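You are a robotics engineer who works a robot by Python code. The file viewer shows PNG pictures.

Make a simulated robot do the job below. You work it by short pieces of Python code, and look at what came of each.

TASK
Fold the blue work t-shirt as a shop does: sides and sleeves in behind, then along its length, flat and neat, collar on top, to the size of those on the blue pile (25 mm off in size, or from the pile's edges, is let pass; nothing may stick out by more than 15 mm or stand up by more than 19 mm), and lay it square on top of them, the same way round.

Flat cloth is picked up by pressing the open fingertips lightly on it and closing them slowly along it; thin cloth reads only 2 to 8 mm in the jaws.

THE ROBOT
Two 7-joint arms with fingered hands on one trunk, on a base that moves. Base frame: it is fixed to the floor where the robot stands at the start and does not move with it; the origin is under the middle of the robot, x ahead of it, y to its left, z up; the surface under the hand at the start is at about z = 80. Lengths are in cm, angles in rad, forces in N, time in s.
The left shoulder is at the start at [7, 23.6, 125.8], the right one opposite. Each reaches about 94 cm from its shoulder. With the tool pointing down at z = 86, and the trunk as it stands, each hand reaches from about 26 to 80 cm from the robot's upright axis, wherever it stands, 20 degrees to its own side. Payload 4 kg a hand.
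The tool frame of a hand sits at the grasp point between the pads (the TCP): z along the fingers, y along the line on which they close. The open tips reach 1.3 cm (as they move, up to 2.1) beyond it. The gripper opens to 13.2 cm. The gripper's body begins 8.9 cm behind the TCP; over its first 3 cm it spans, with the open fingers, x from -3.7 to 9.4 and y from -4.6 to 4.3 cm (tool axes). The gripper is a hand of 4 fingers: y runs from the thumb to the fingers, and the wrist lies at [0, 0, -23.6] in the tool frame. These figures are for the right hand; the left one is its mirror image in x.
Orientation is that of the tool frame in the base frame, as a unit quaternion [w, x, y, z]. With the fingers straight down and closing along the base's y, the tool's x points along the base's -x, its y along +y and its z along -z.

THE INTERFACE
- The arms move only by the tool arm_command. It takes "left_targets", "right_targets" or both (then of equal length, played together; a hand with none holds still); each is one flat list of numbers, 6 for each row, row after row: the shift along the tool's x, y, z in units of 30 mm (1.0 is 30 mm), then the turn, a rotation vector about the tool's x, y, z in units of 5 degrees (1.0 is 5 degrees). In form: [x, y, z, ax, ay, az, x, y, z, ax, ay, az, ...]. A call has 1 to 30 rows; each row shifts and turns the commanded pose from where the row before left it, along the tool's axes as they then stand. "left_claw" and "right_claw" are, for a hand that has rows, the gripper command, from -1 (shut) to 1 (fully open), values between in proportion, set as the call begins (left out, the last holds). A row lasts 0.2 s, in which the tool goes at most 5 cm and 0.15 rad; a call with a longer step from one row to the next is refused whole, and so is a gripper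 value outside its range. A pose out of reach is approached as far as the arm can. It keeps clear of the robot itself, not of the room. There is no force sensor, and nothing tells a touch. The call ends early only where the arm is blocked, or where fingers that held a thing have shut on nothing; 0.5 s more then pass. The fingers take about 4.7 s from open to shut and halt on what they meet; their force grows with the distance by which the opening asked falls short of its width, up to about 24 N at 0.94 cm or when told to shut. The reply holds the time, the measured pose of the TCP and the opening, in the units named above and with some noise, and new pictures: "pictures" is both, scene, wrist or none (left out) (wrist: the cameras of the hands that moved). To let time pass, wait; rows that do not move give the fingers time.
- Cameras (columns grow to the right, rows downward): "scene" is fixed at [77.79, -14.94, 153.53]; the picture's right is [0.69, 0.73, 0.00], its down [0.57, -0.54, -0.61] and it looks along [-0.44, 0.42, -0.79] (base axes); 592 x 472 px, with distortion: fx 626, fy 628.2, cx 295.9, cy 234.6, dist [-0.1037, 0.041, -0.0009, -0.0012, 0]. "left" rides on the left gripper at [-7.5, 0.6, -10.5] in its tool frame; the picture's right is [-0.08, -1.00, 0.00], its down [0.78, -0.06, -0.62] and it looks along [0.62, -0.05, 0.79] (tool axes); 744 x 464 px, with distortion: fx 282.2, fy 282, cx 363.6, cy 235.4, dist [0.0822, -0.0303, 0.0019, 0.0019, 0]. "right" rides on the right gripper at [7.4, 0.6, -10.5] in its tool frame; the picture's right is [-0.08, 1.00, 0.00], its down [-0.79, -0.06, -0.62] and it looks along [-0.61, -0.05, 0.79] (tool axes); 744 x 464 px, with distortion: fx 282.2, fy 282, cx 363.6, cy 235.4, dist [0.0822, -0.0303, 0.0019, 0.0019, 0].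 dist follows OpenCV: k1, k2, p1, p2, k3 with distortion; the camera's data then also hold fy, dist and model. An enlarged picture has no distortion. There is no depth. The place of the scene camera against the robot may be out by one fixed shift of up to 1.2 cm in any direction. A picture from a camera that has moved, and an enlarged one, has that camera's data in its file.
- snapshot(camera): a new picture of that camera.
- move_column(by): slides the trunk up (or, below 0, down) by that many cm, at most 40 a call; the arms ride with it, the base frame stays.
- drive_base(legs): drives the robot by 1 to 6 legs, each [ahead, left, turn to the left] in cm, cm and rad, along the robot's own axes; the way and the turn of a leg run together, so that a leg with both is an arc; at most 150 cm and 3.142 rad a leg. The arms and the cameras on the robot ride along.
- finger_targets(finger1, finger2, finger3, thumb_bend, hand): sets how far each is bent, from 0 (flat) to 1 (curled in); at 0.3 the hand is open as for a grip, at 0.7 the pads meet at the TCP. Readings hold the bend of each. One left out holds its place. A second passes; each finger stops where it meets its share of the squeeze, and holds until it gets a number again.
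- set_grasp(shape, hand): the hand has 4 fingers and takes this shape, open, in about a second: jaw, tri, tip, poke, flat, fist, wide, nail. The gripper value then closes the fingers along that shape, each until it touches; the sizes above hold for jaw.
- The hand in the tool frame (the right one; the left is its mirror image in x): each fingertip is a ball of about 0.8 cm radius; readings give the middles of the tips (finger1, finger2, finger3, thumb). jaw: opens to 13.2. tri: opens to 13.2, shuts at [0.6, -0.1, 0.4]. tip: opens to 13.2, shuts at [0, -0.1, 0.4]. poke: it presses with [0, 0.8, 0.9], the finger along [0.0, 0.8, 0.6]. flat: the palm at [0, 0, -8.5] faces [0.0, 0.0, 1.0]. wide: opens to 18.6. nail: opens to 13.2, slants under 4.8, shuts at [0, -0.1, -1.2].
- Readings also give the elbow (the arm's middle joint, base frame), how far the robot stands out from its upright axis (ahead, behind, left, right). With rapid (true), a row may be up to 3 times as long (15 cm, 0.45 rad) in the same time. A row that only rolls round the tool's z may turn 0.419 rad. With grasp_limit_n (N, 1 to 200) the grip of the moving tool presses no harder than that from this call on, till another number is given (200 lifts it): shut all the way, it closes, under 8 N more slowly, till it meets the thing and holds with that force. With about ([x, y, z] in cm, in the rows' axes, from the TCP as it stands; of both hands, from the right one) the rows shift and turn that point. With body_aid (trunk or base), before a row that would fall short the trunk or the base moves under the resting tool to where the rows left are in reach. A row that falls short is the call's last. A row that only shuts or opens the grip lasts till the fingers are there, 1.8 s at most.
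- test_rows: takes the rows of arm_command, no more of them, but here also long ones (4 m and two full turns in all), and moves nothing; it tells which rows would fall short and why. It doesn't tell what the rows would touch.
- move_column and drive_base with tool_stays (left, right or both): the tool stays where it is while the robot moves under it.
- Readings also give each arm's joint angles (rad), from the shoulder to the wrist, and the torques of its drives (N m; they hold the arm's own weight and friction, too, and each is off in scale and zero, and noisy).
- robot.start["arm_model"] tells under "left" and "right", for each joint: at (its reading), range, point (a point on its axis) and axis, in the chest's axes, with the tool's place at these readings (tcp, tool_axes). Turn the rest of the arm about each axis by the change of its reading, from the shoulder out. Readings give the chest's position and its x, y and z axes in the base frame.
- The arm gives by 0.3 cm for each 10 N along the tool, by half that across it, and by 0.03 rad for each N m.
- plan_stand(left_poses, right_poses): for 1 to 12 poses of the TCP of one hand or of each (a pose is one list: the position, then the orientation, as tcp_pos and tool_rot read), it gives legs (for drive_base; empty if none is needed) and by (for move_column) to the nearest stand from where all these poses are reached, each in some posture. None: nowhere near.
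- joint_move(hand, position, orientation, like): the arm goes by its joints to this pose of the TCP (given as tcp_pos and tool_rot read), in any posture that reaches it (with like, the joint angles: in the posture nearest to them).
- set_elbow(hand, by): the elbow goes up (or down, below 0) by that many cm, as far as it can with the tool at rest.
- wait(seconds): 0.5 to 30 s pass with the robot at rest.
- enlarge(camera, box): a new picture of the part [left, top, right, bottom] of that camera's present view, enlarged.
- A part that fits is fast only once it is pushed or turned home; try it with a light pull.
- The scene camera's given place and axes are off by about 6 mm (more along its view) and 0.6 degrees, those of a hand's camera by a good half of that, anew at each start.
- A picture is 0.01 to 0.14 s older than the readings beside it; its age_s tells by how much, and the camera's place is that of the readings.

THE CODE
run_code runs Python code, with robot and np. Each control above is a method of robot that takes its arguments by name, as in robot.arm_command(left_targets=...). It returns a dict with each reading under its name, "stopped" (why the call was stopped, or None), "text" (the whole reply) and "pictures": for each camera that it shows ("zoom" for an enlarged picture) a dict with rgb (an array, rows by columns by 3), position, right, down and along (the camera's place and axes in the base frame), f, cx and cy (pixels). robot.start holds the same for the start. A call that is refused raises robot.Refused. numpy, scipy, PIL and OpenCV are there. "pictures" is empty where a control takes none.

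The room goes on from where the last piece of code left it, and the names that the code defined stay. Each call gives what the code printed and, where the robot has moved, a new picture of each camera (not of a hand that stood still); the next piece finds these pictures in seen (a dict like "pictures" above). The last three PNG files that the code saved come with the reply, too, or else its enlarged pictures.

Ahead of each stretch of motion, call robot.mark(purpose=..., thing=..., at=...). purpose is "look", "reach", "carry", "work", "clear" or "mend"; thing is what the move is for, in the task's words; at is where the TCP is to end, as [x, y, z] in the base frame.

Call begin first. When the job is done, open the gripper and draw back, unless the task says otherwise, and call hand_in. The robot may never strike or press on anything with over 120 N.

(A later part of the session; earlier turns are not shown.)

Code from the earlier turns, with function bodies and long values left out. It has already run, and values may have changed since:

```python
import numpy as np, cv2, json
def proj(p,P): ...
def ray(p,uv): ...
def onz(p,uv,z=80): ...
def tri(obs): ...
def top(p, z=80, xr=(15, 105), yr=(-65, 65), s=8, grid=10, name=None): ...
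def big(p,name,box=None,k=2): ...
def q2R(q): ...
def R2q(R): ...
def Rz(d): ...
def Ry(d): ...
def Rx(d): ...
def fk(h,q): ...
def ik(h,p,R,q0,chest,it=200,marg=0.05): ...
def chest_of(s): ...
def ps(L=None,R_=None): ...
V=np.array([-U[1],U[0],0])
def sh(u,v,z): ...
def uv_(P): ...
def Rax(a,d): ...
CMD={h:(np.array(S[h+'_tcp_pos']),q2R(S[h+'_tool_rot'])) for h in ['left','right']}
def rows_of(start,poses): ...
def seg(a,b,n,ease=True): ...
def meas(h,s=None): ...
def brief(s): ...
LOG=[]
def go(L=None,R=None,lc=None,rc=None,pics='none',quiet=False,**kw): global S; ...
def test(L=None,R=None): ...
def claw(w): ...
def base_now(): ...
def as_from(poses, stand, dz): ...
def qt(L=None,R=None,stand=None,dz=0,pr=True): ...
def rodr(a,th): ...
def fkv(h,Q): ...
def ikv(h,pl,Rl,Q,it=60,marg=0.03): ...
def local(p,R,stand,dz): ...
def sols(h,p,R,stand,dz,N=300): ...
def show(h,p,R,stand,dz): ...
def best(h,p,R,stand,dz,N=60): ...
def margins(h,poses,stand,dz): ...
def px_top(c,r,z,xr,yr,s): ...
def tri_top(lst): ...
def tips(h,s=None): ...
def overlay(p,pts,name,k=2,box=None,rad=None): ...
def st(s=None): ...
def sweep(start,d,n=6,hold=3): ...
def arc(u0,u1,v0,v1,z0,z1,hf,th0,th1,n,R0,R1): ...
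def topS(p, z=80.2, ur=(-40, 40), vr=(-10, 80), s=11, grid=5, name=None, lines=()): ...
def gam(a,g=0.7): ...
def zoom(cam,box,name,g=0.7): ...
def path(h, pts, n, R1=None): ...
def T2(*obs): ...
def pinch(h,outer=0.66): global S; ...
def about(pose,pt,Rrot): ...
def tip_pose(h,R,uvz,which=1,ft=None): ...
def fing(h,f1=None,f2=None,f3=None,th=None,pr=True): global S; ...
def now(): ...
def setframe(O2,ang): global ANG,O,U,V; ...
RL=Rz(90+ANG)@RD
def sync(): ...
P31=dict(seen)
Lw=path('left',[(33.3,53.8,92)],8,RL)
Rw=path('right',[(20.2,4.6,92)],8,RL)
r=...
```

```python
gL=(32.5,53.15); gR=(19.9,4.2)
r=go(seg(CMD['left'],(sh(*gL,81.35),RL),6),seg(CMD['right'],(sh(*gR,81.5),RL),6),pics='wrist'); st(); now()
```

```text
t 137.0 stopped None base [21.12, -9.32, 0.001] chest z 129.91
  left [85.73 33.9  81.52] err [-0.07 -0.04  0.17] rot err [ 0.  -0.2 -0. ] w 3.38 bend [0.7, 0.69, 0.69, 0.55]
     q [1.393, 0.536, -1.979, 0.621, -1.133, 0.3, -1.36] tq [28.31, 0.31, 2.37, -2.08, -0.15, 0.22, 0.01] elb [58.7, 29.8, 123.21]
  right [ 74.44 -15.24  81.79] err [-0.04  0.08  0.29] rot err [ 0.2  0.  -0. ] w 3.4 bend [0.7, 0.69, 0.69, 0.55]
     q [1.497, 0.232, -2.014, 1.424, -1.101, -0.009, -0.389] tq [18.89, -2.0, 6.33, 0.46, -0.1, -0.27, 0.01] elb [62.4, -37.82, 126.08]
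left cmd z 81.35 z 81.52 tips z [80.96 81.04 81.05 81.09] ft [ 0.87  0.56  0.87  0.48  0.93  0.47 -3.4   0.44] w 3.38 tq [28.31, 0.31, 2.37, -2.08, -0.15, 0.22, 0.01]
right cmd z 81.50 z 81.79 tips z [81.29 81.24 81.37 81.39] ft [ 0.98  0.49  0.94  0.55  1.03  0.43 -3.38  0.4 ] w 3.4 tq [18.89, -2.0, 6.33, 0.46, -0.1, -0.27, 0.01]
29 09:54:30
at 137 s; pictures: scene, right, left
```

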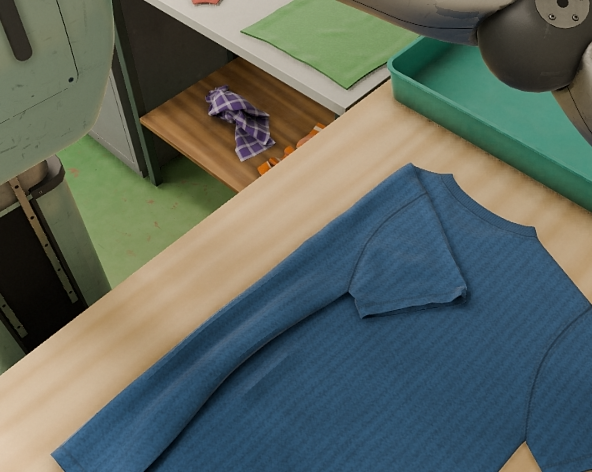

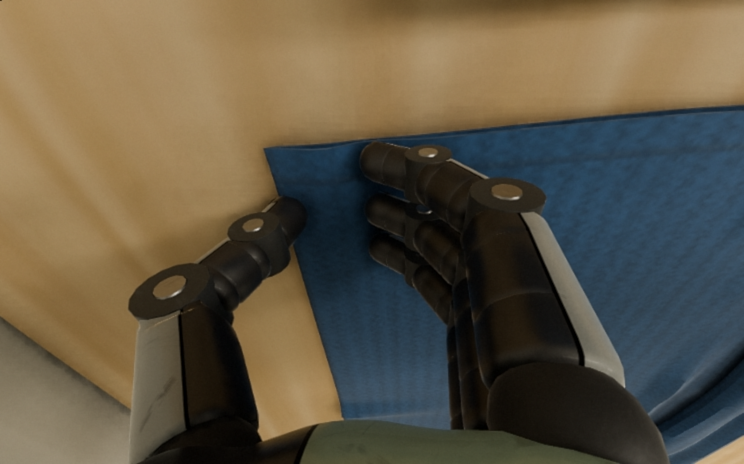

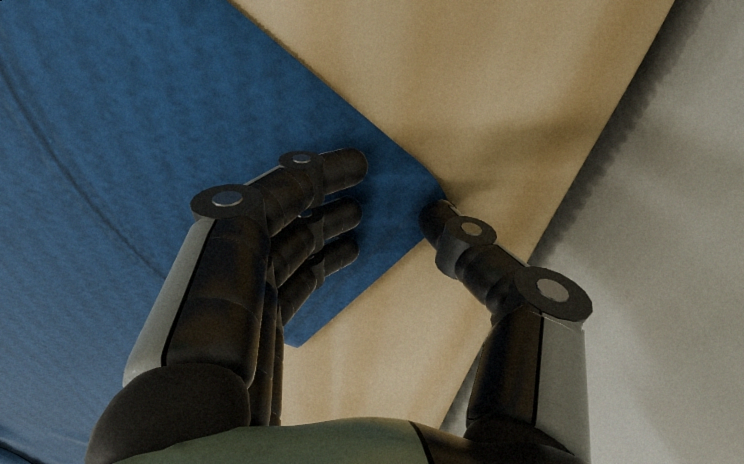

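```python
fing('left',None,None,None,0.70); fing('right',None,None,None,0.70)
zl=zoom('left',[270,110,500,300],'a.png'); zr=zoom('right',[230,110,460,300],'b.png'); st(); now()
```

```text
left t 138.0 [0.7, 0.69, 0.69, 0.69] [[-2.24, 0.87, 0.56], [-0.05, 0.87, 0.48], [2.35, 0.93, 0.47], [0.01, -1.24, 0.28]] None
right t 139.0 [0.69, 0.69, 0.69, 0.7] [[2.3, 0.98, 0.49], [0.08, 0.94, 0.55], [-2.27, 1.03, 0.43], [-0.02, -1.07, 0.35]] None
left cmd z 81.35 z 81.52 tips z [80.96 81.04 81.05 81.12] ft [ 0.87  0.56  0.87  0.48  0.93  0.47 -0.93  0.4 ] w 1.49 tq [28.37, 1.57, 2.48, -1.59, -0.23, 0.12, 0.05]
right cmd z 81.50 z 81.78 tips z [81.28 81.23 81.35 81.43] ft [ 0.98  0.49  0.94  0.55  1.03  0.43 -1.07  0.35] w 1.57 tq [17.98, -2.18, 6.35, 0.99, -0.19, 0.04, -0.01]
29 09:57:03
at 139 s; pictures: scene, right, left, a.png, b.png
```

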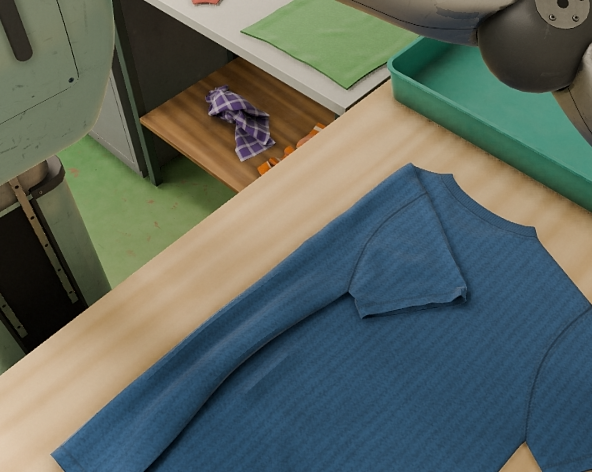

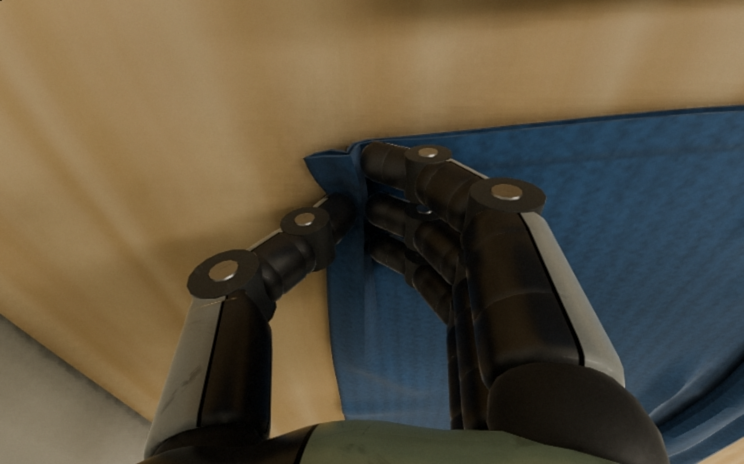

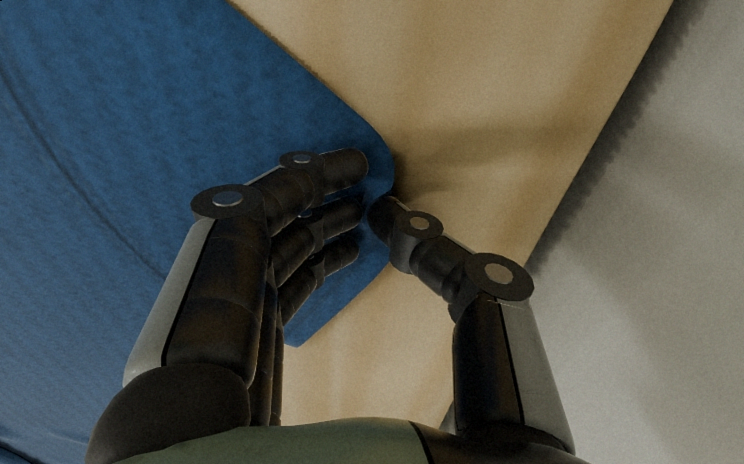

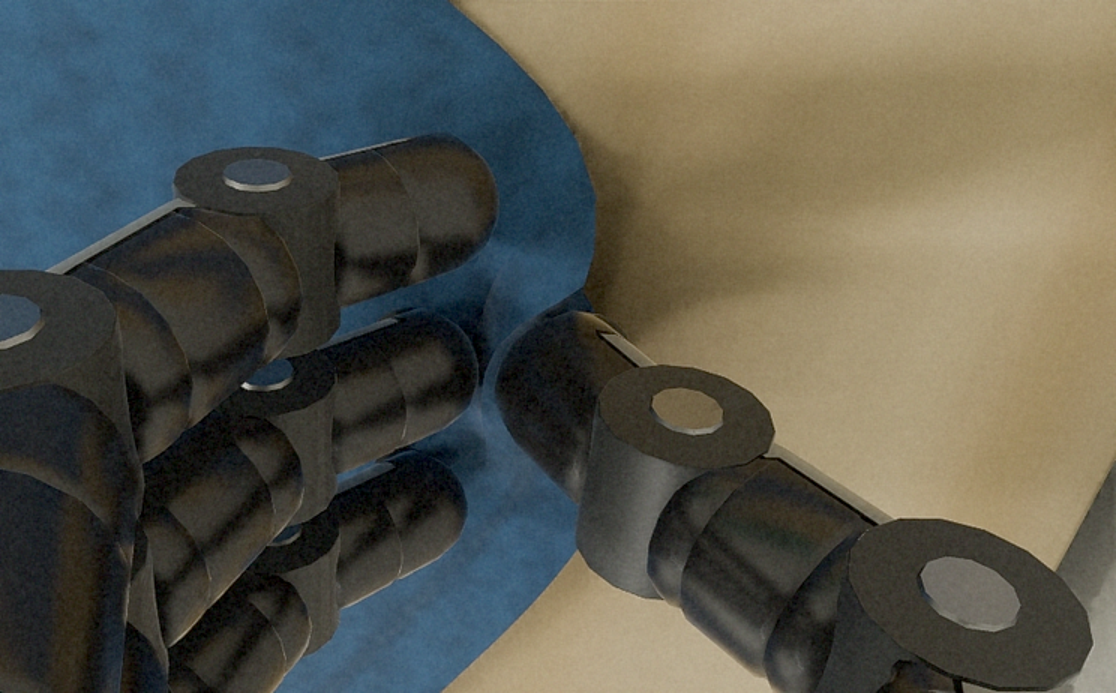

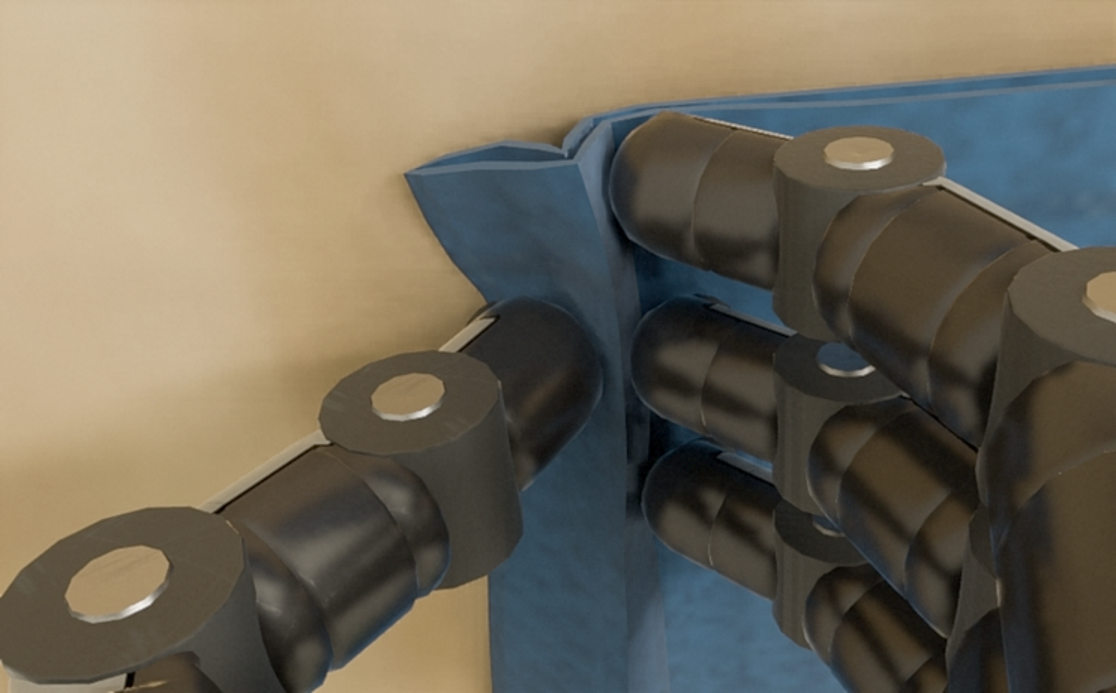

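```python
fing('left',0.67,0.73,0.67,0.73); fing('right',0.67,0.73,0.67,0.73)
robot.mark(purpose='work',thing='fold the far side and sleeve of the blue work t-shirt in',at=[float(x) for x in sh(-5,53.3,83)])
Lw=path('left',[(31.3,53.1,83.8),(28.5,53.0,86.3)],7,RL)
Rw=path('right',[(19.5,4.0,83.2),(18.3,3.9,84.6)],7,RL)
r=go(Lw,Rw,pics='both'); P33=r['pictures']
zl=zoom('left',[250,90,520,320],'a.png'); zr=zoom('right',[220,90,490,320],'b.png'); now()
```

```text
left t 139.9 [0.68, 0.7, 0.68, 0.7] [[-2.3, 1.06, 0.46], [0.06, 0.92, 0.39], [2.32, 1.21, 0.55], [-0.01, -0.9, 0.28]] None
right t 140.8 [0.69, 0.7, 0.69, 0.7] [[2.33, 1.09, 0.46], [0.07, 0.93, 0.33], [-2.21, 1.11, 0.42], [0.01, -0.9, 0.31]] None
t 142.6 stopped None base [21.12, -9.32, -0.001] chest z 129.89
  left [81.6  33.61 86.34] err [-0.2  -0.08  0.04] rot err [-0.2 -0.  -0. ] w 1.64 bend [0.67, 0.7, 0.67, 0.7]
     q [1.501, 0.791, -1.881, 1.091, -1.223, 0.117, -1.216] tq [29.1, -0.68, 5.6, -1.02, -0.24, 0.09, -0.04] elb [54.49, 37.12, 127.11]
  right [ 72.9  -15.64  84.64] err [0.01 0.02 0.04] rot err [ 0.1 -0.1 -0. ] w 1.69 bend [0.67, 0.7, 0.68, 0.7]
     q [1.545, 0.283, -1.981, 1.553, -1.148, -0.023, -0.326] tq [20.83, -1.51, 8.29, 0.94, 0.02, 0.02, -0.01] elb [62.2, -39.51, 127.8]
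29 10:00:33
at 143 s; pictures: scene, right, left, a.png, b.png
```

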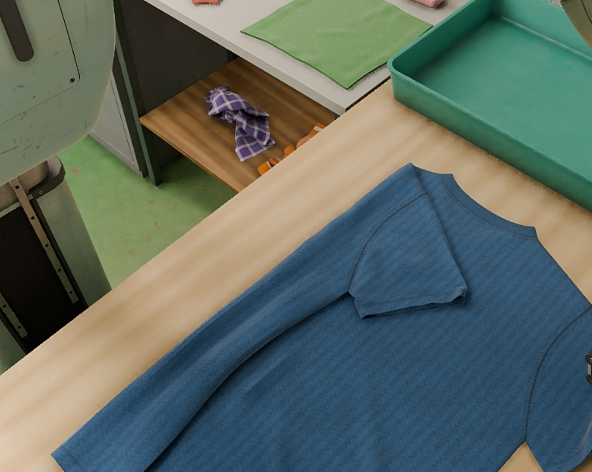

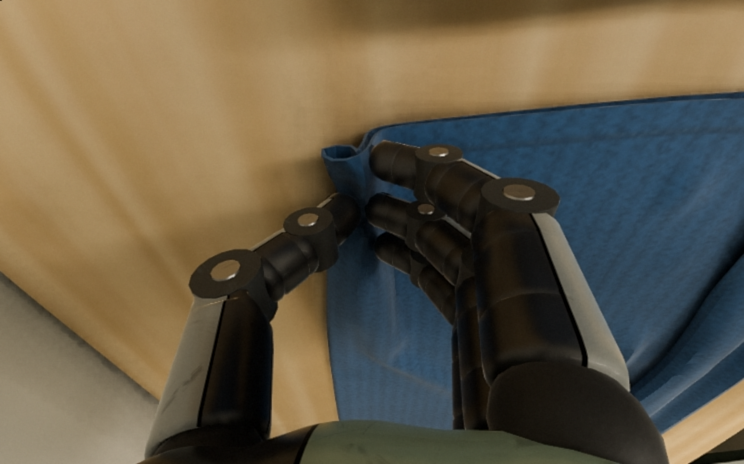

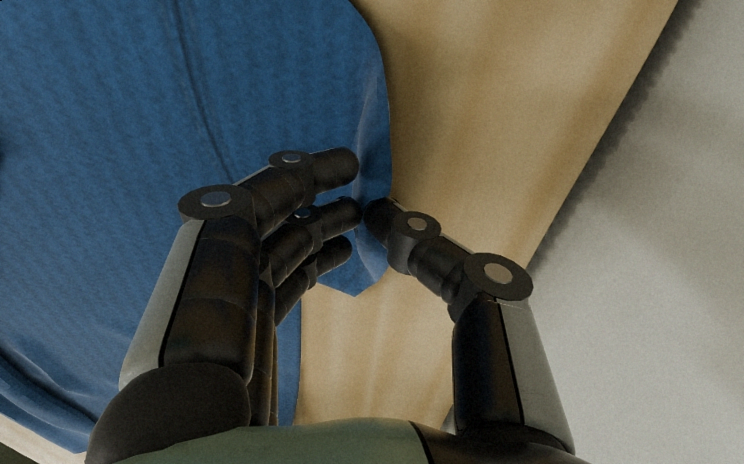

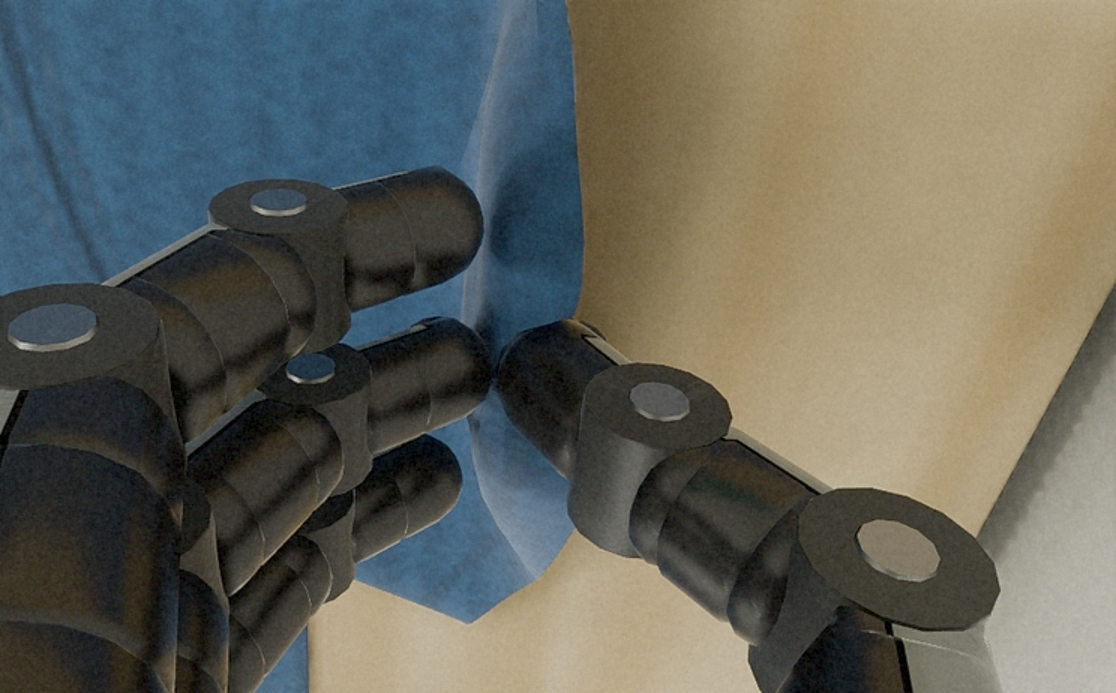

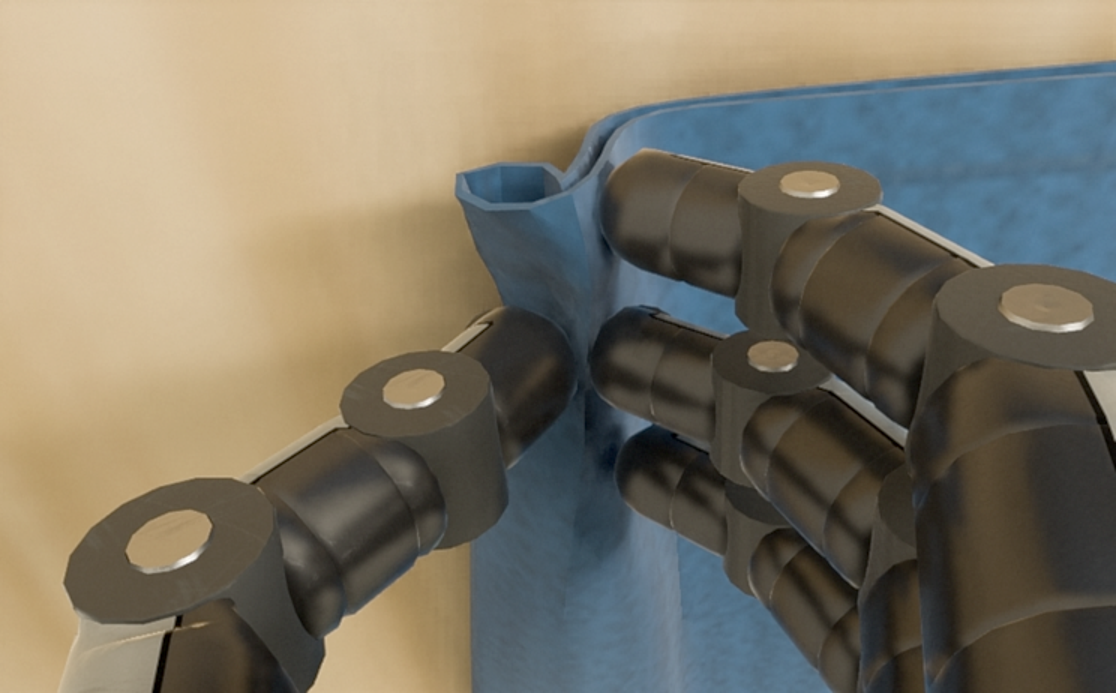

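```python
Lw=path('left',[(22,53.1,88.6),(14,53.1,89.6),(6,53.1,88.8),(1.5,53.1,87.3)],17,Rax(V,-18)@RL)
Rw=path('right',[(16.3,3.8,85.1),(14,3.7,85.2),(11.8,3.7,84.8)],17,Rax(V,-22)@RL)
if 'every row' in qt(Lw,Rw):
    r=go(Lw,Rw,pics='both'); P34=r['pictures']
    topS(P34['scene'],ur=(-25,30),vr=(-5,80),s=12,name='a.png',lines=(-14,14),z=80.5)
    topS(P34['right'],ur=(-10,25),vr=(-5,45),s=18,name='b.png',lines=(-14,14),z=80.5)
now()
```

```text
(np.float64(21.12), np.float64(-9.32), np.float64(-0.057295779513082325)) 0 every row is in reach
t 147.1 stopped None base [21.12, -9.32, -0.001] chest z 129.73
  left [54.67 33.09 87.3 ] err [-0.14  0.01 -0.  ] rot err [-0.3  0.2 -0.2] w 1.64 bend [0.67, 0.7, 0.67, 0.7]
     q [1.412, 1.756, -1.96, 2.334, -0.829, -0.482, -1.176] tq [5.04, 1.99, 5.53, 4.28, 0.46, -0.1, 0.05] elb [24.4, 49.19, 129.1]
  right [ 66.41 -15.99  84.76] err [ 0.01  0.04 -0.04] rot err [-0.1  0.2 -0.1] w 1.69 bend [0.67, 0.7, 0.67, 0.7]
     q [1.534, 0.323, -2.072, 2.042, -1.154, -0.639, 0.089] tq [18.07, -1.19, 7.88, 3.1, -0.17, -0.4, 0.05] elb [61.91, -40.99, 127.0]
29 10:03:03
at 147 s; pictures: scene, right, left, a.png, b.png
```

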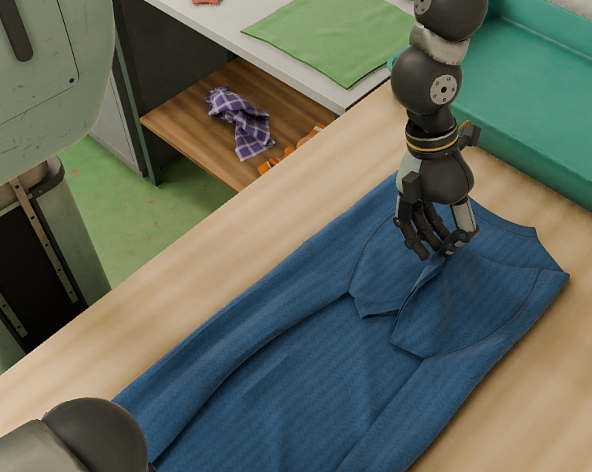

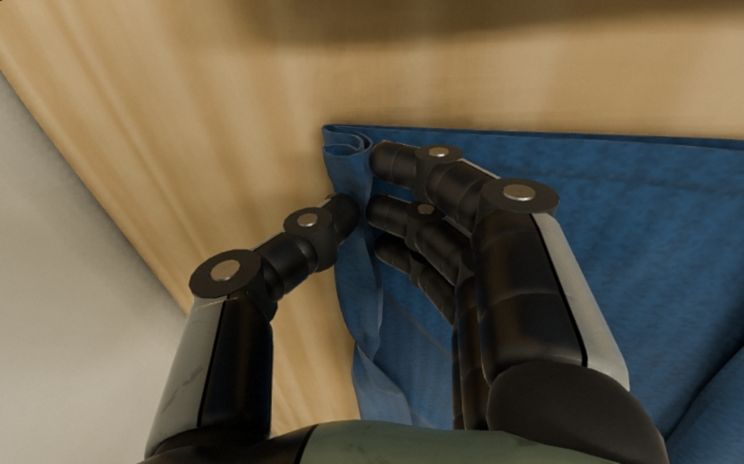

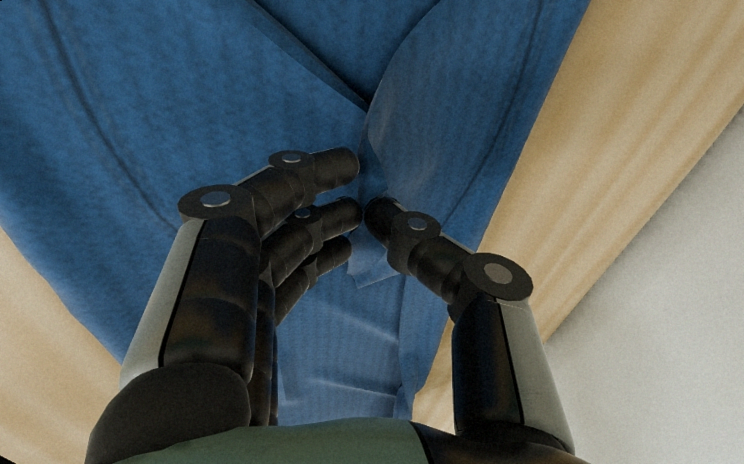

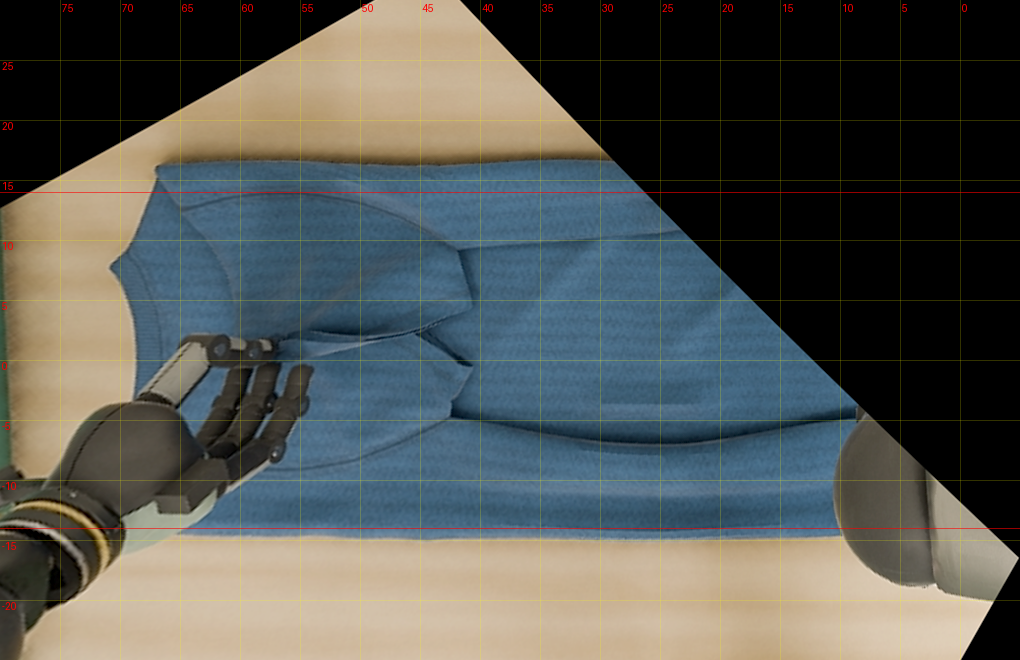

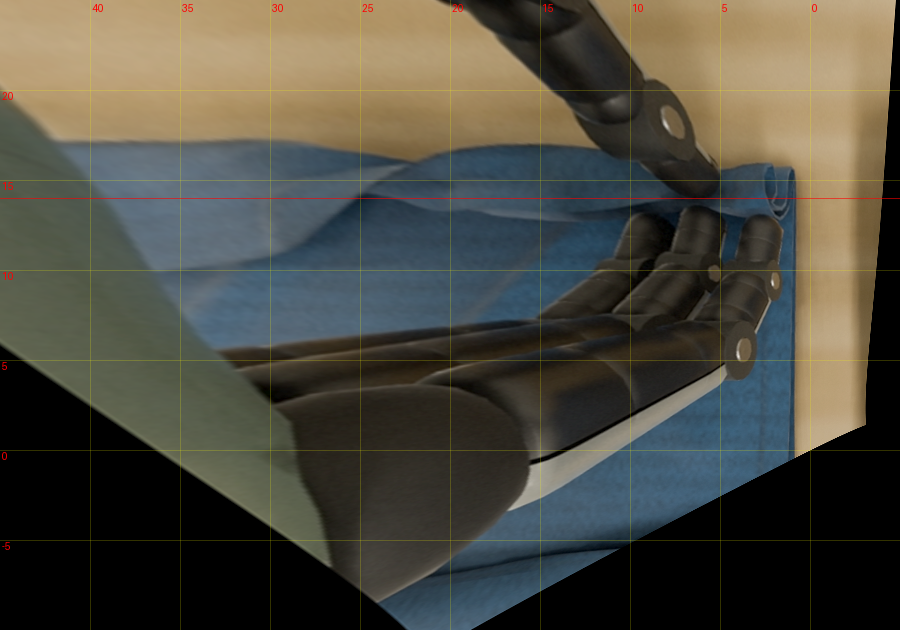

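```python
Lw=path('left',[(-1.5,53.2,85.8),(-3.8,53.3,83.6)],8,Rax(V,-16)@RL)
Rw=path('right',[(9.6,3.6,84.1),(7.6,3.5,83.0)],8,Rax(V,-28)@RL)
if 'every row' in qt(Lw,Rw):
    r=go(Lw,Rw,pics='both'); P35=r['pictures']
    topS(P35['scene'],ur=(-25,30),vr=(-5,80),s=12,name='a.png',lines=(-14,14),z=80.5)
    topS(P35['right'],ur=(-10,25),vr=(-5,45),s=18,name='b.png',lines=(-14,14),z=80.5)
    zl=zoom('left',[250,60,560,400],'c.png')
now()
```

```text
(np.float64(21.12), np.float64(-9.32), np.float64(-0.057295779513082325)) 0 every row is in reach
t 149.6 stopped None base [21.12, -9.32, -0.001] chest z 129.73
  left [49.29 33.16 83.57] err [-0.22  0.02 -0.03] rot err [-0.1 -0.  -0.2] w 1.64 bend [0.67, 0.7, 0.67, 0.7]
     q [1.306, 1.812, -2.082, 2.34, -0.618, -0.539, -1.337] tq [2.89, 4.36, 4.09, 5.35, 0.57, -0.12, 0.05] elb [22.19, 48.9, 129.7]
  right [ 62.21 -16.36  82.94] err [ 0.01 -0.02 -0.06] rot err [-0.   0.1  0.3] w 1.69 bend [0.67, 0.7, 0.67, 0.7]
     q [1.456, 0.243, -2.154, 2.135, -1.255, -0.881, 0.325] tq [16.15, -2.22, 6.9, 3.59, -0.3, -0.37, 0.0] elb [62.09, -38.3, 124.1]
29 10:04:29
at 150 s; pictures: scene, right, left, a.png, b.png, c.png
```

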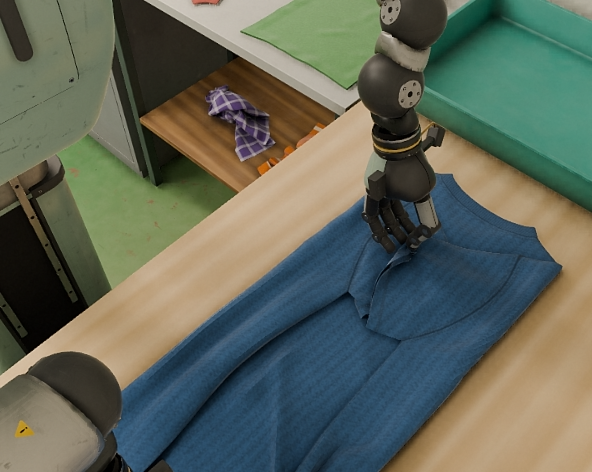

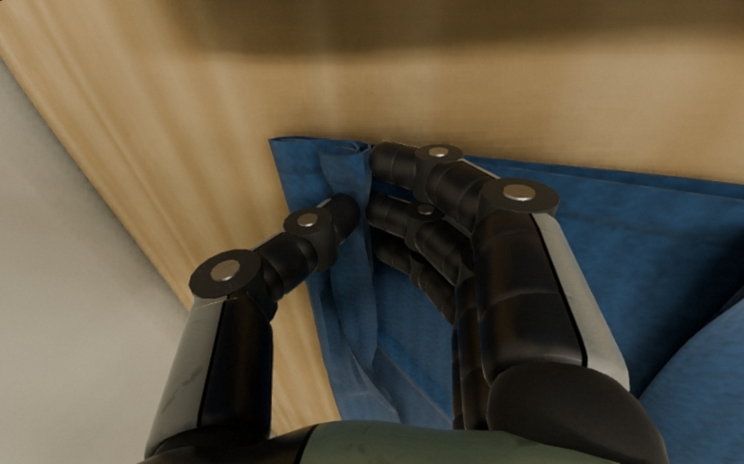

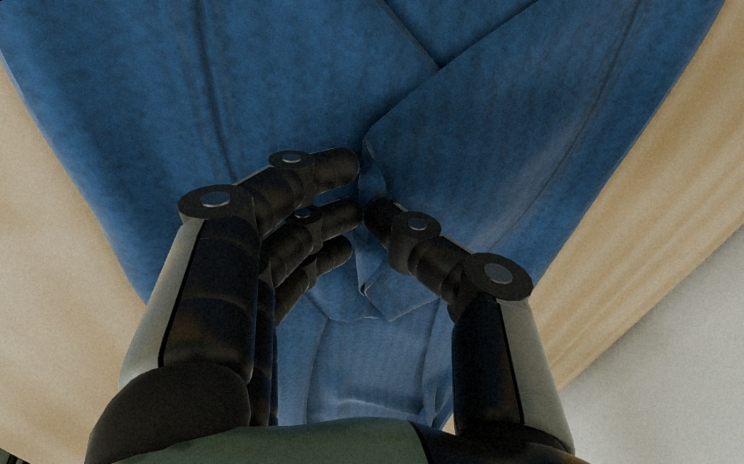

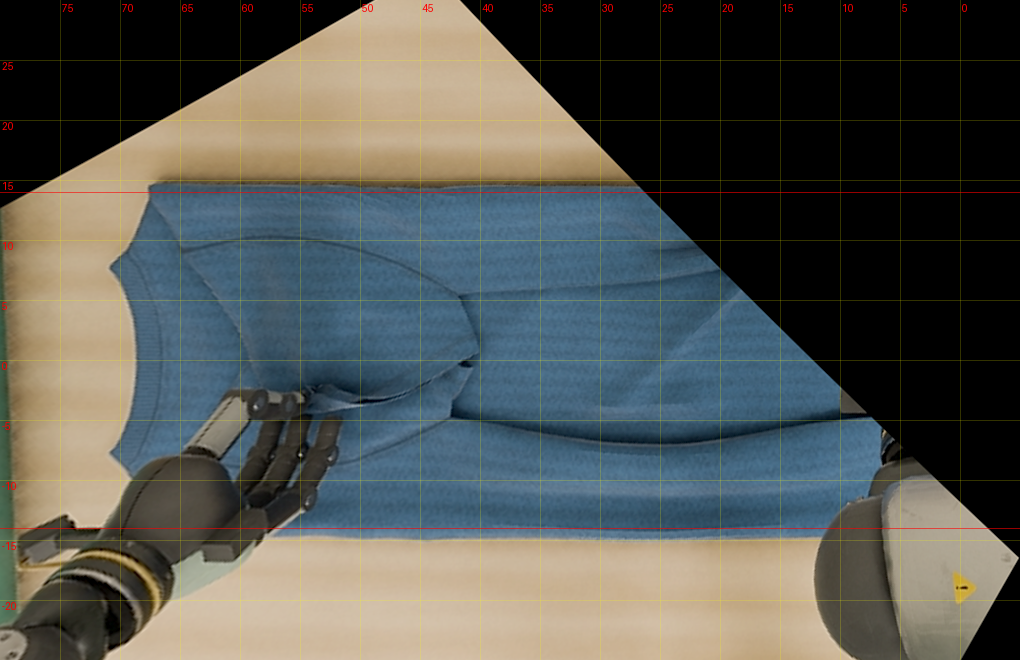

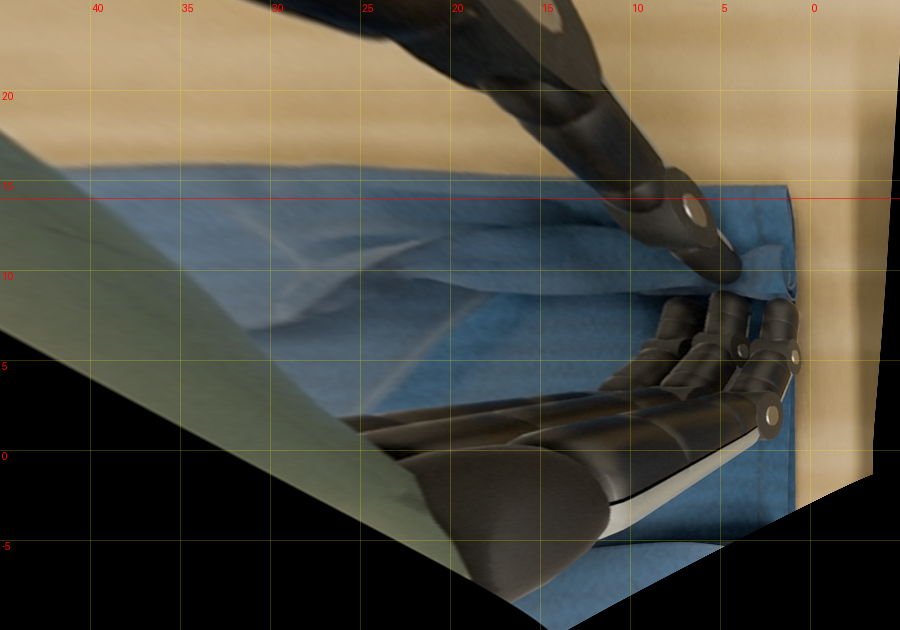

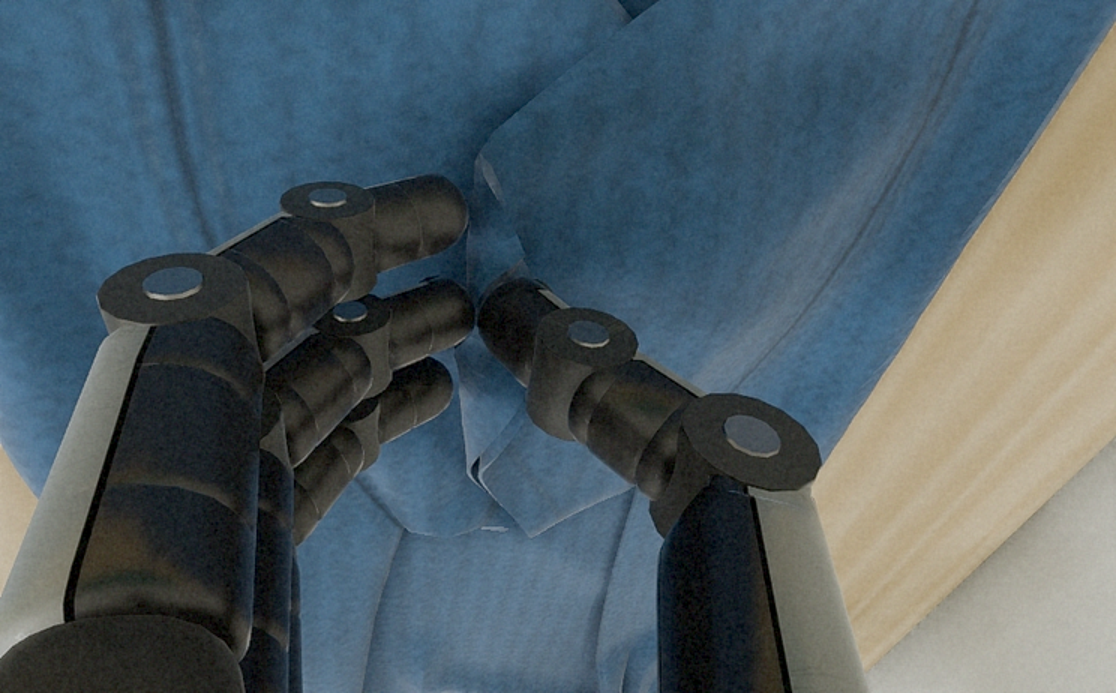

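```python
Lw=path('left',[(-5.5,53.4,83.3)],4,Rax(V,-14)@RL)
Rw=path('right',[(5.7,3.4,82.9)],4,Rax(V,-28)@RL)
r=go(Lw,Rw,quiet=True)
robot.mark(purpose='clear',thing='far flap of the blue work t-shirt',at=[float(x) for x in sh(-6,54,88)])
Lw=seg(CMD['left'],(sh(-7.0,53.4,84.0),Rax(V,-6)@RL),6); Rw=seg(CMD['right'],(sh(4.2,3.4,84.0),Rax(V,-12)@RL),6)
Lw+=seg(Lw[-1],(sh(-5,55,88.5),RL),4); Rw+=seg(Rw[-1],(sh(5,4,88.5),RL),4)
if 'every row' in qt(Lw,Rw):
    r=go(Lw,Rw,lc=claw(4),rc=claw(4),pics='both'); P36=r['pictures']
    topS(P36['scene'],ur=(-25,30),vr=(-5,80),s=12,name='a.png',lines=(-14,14),z=80.5)
    zr=zoom('right',[150,20,520,420],'b.png')
    zl=zoom('left',[250,60,560,400],'c.png')
now()
```

```text
(np.float64(21.12), np.float64(-9.32), np.float64(-0.057295779513082325)) 0 every row is in reach
t 153.4 stopped None base [21.12, -9.32, 0.001] chest z 129.73
  left [48.05 34.85 88.53] err [-0.21  0.04  0.03] rot err [-0.2 -0.1 -0. ] w 3.98 bend [0.58, 0.58, 0.58, 0.58]
     q [1.374, 1.73, -1.787, 2.311, -1.232, -0.25, -1.014] tq [6.31, 2.82, 5.07, 3.22, -0.26, -0.06, 0.05] elb [25.51, 49.29, 129.6]
  right [ 59.6  -15.85  88.48] err [ 0.01  0.06 -0.02] rot err [-0.1 -0.1  0.1] w 4.01 bend [0.58, 0.58, 0.58, 0.58]
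     q [1.607, 0.365, -1.955, 2.079, -1.229, -0.152, 0.084] tq [17.3, -2.0, 8.01, 2.17, -0.05, -0.13, 0.09] elb [61.58, -42.31, 129.79]
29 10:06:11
at 153 s; pictures: scene, right, left, a.png, b.png, c.png
```

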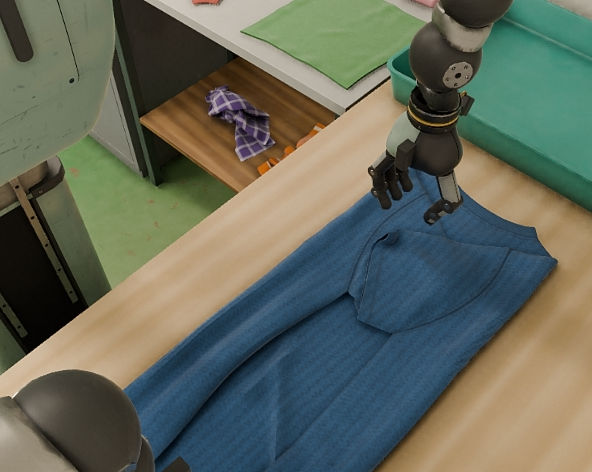

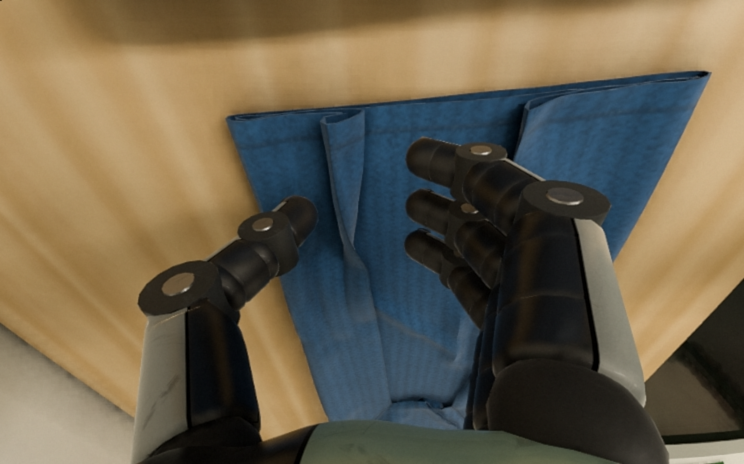

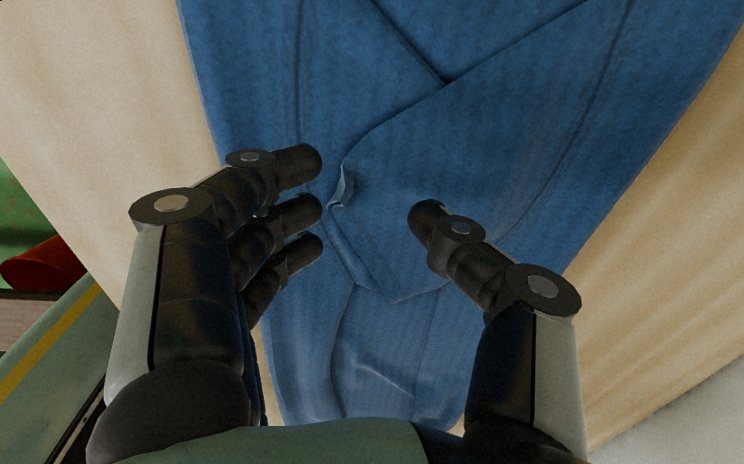

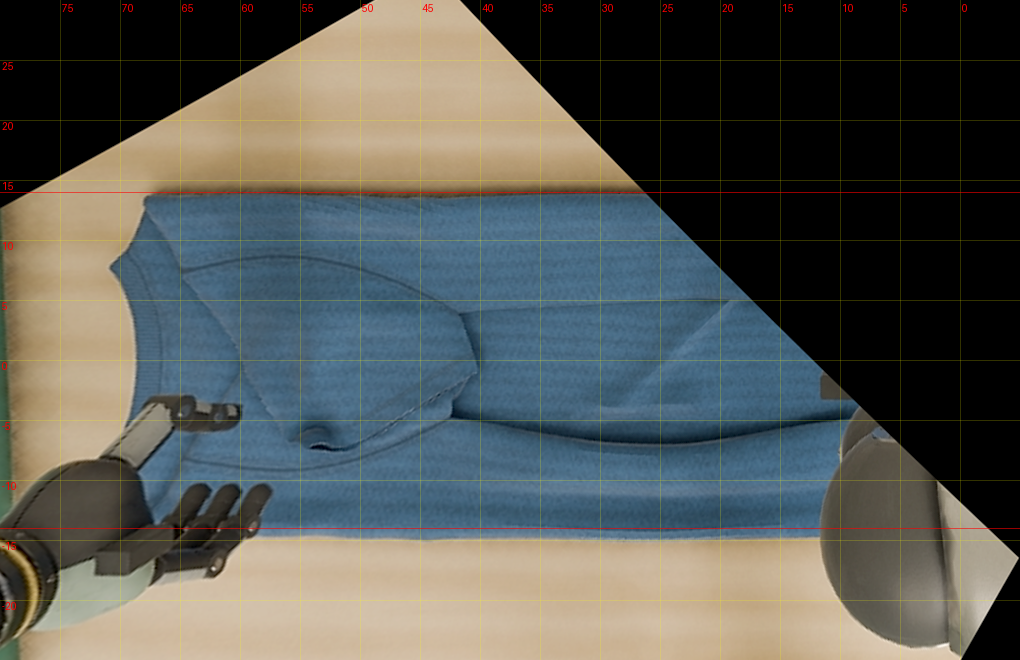

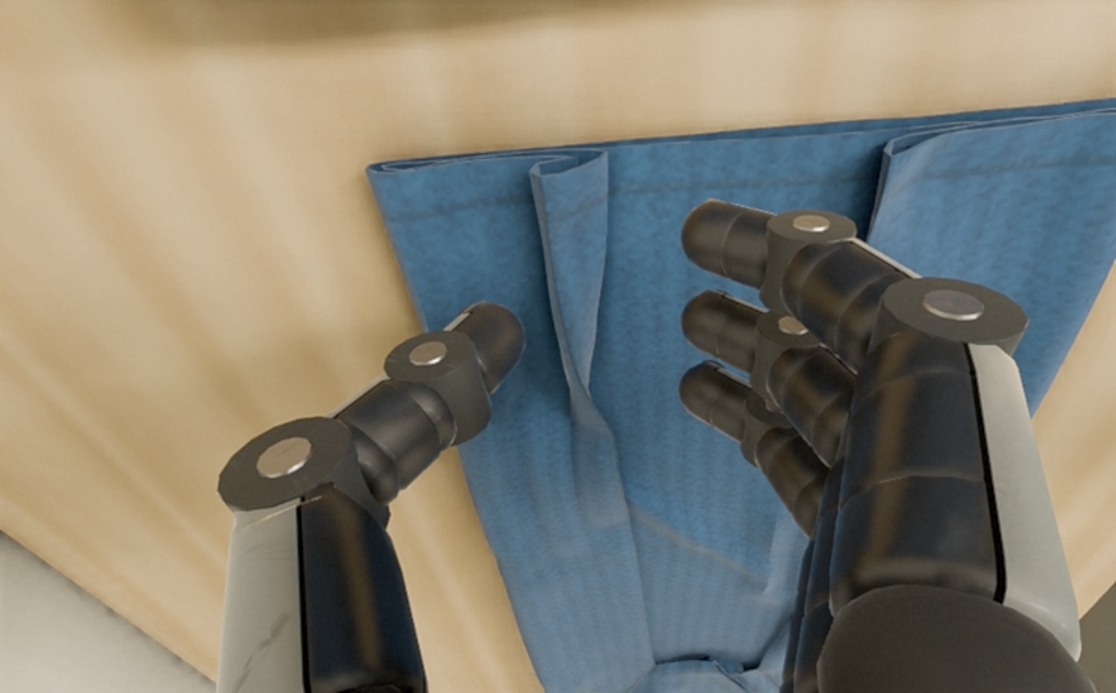

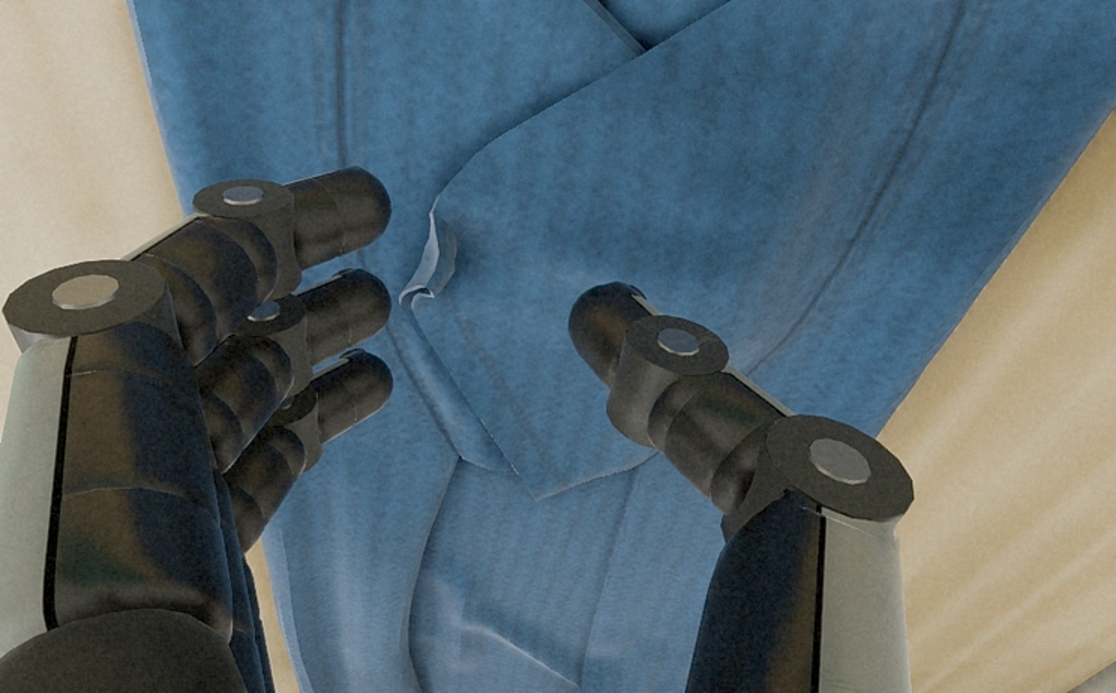

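```python
zs=zoom('scene',[350,205,440,285],'a.png'); zl=zoom('left',[305,140,405,240],'b.png'); zr=zoom('right',[290,90,400,190],'c.png')
```

```text
at 153 s; pictures: a.png, b.png, c.png
```

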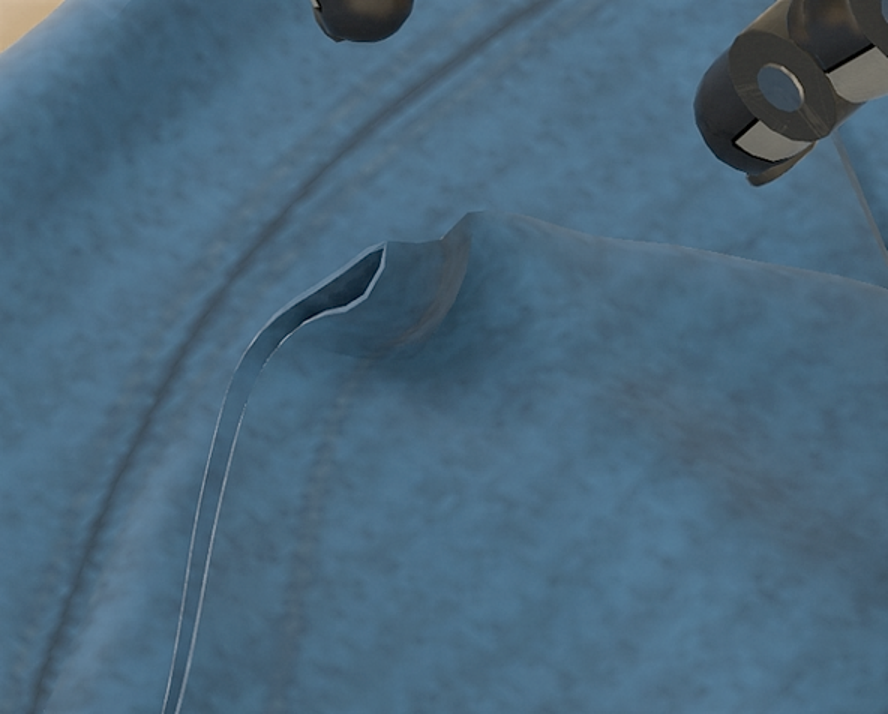

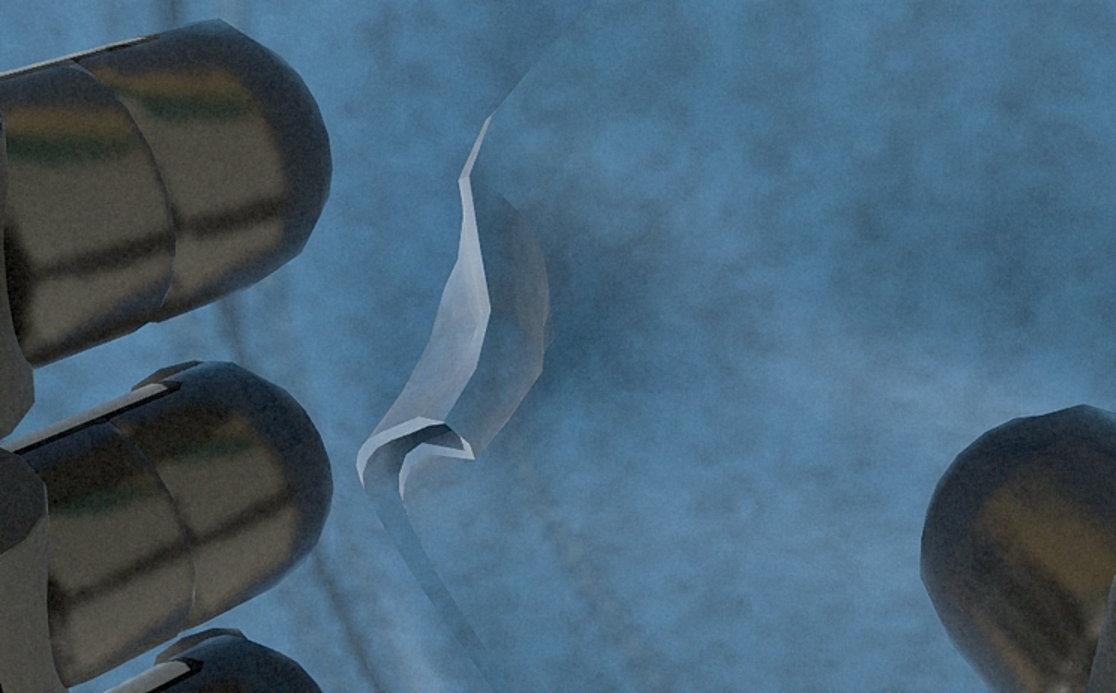

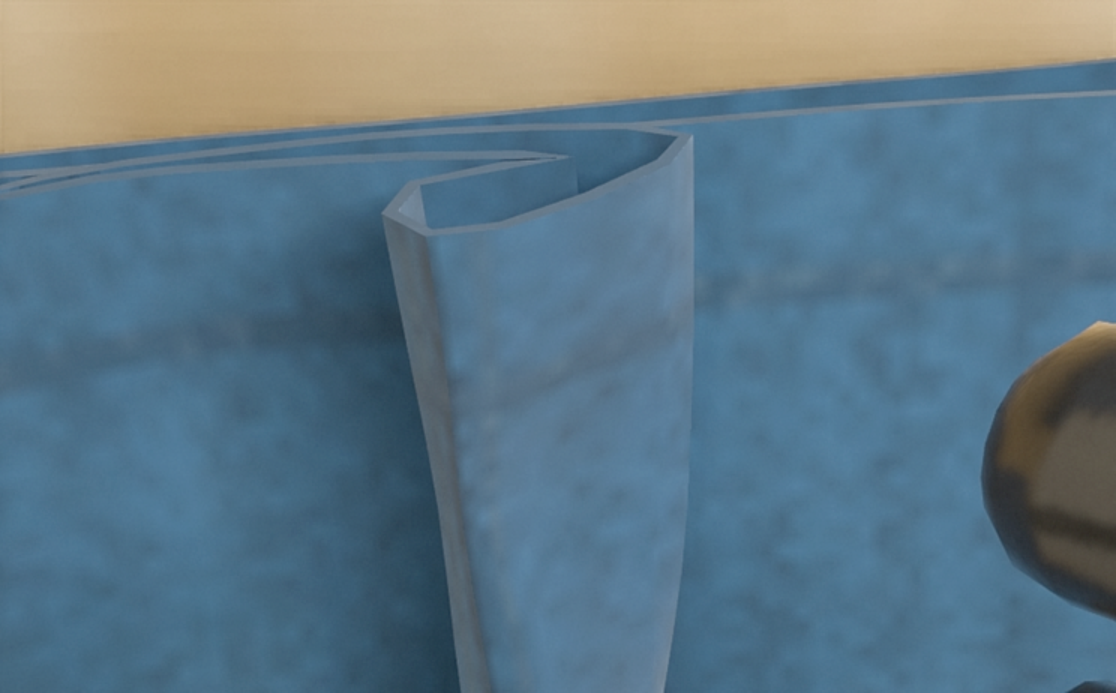

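```python
print('lip tip',T2((zs,(385,245)),(zl,(435,420))),'lip base',T2((zs,(472,212)),(zl,(463,180))))
print('hem curl', uv_(onz(zr,[(np.array((385,215))+.5)/1.5-.5],82.2)), uv_(onz(zr,[(np.array((692,135))+.5)/1.5-.5],80.8)))
```

```text
lip tip (array([-6.56, 52.76, 82.86]), array([0.23, 0.23])) lip base (array([-6.37, 54.84, 82.03]), array([0.26, 0.26]))
hem curl [[7.27 1.28]] [[4.77 1.21]]
at 153 s; pictures: none, as the robot has not moved
```

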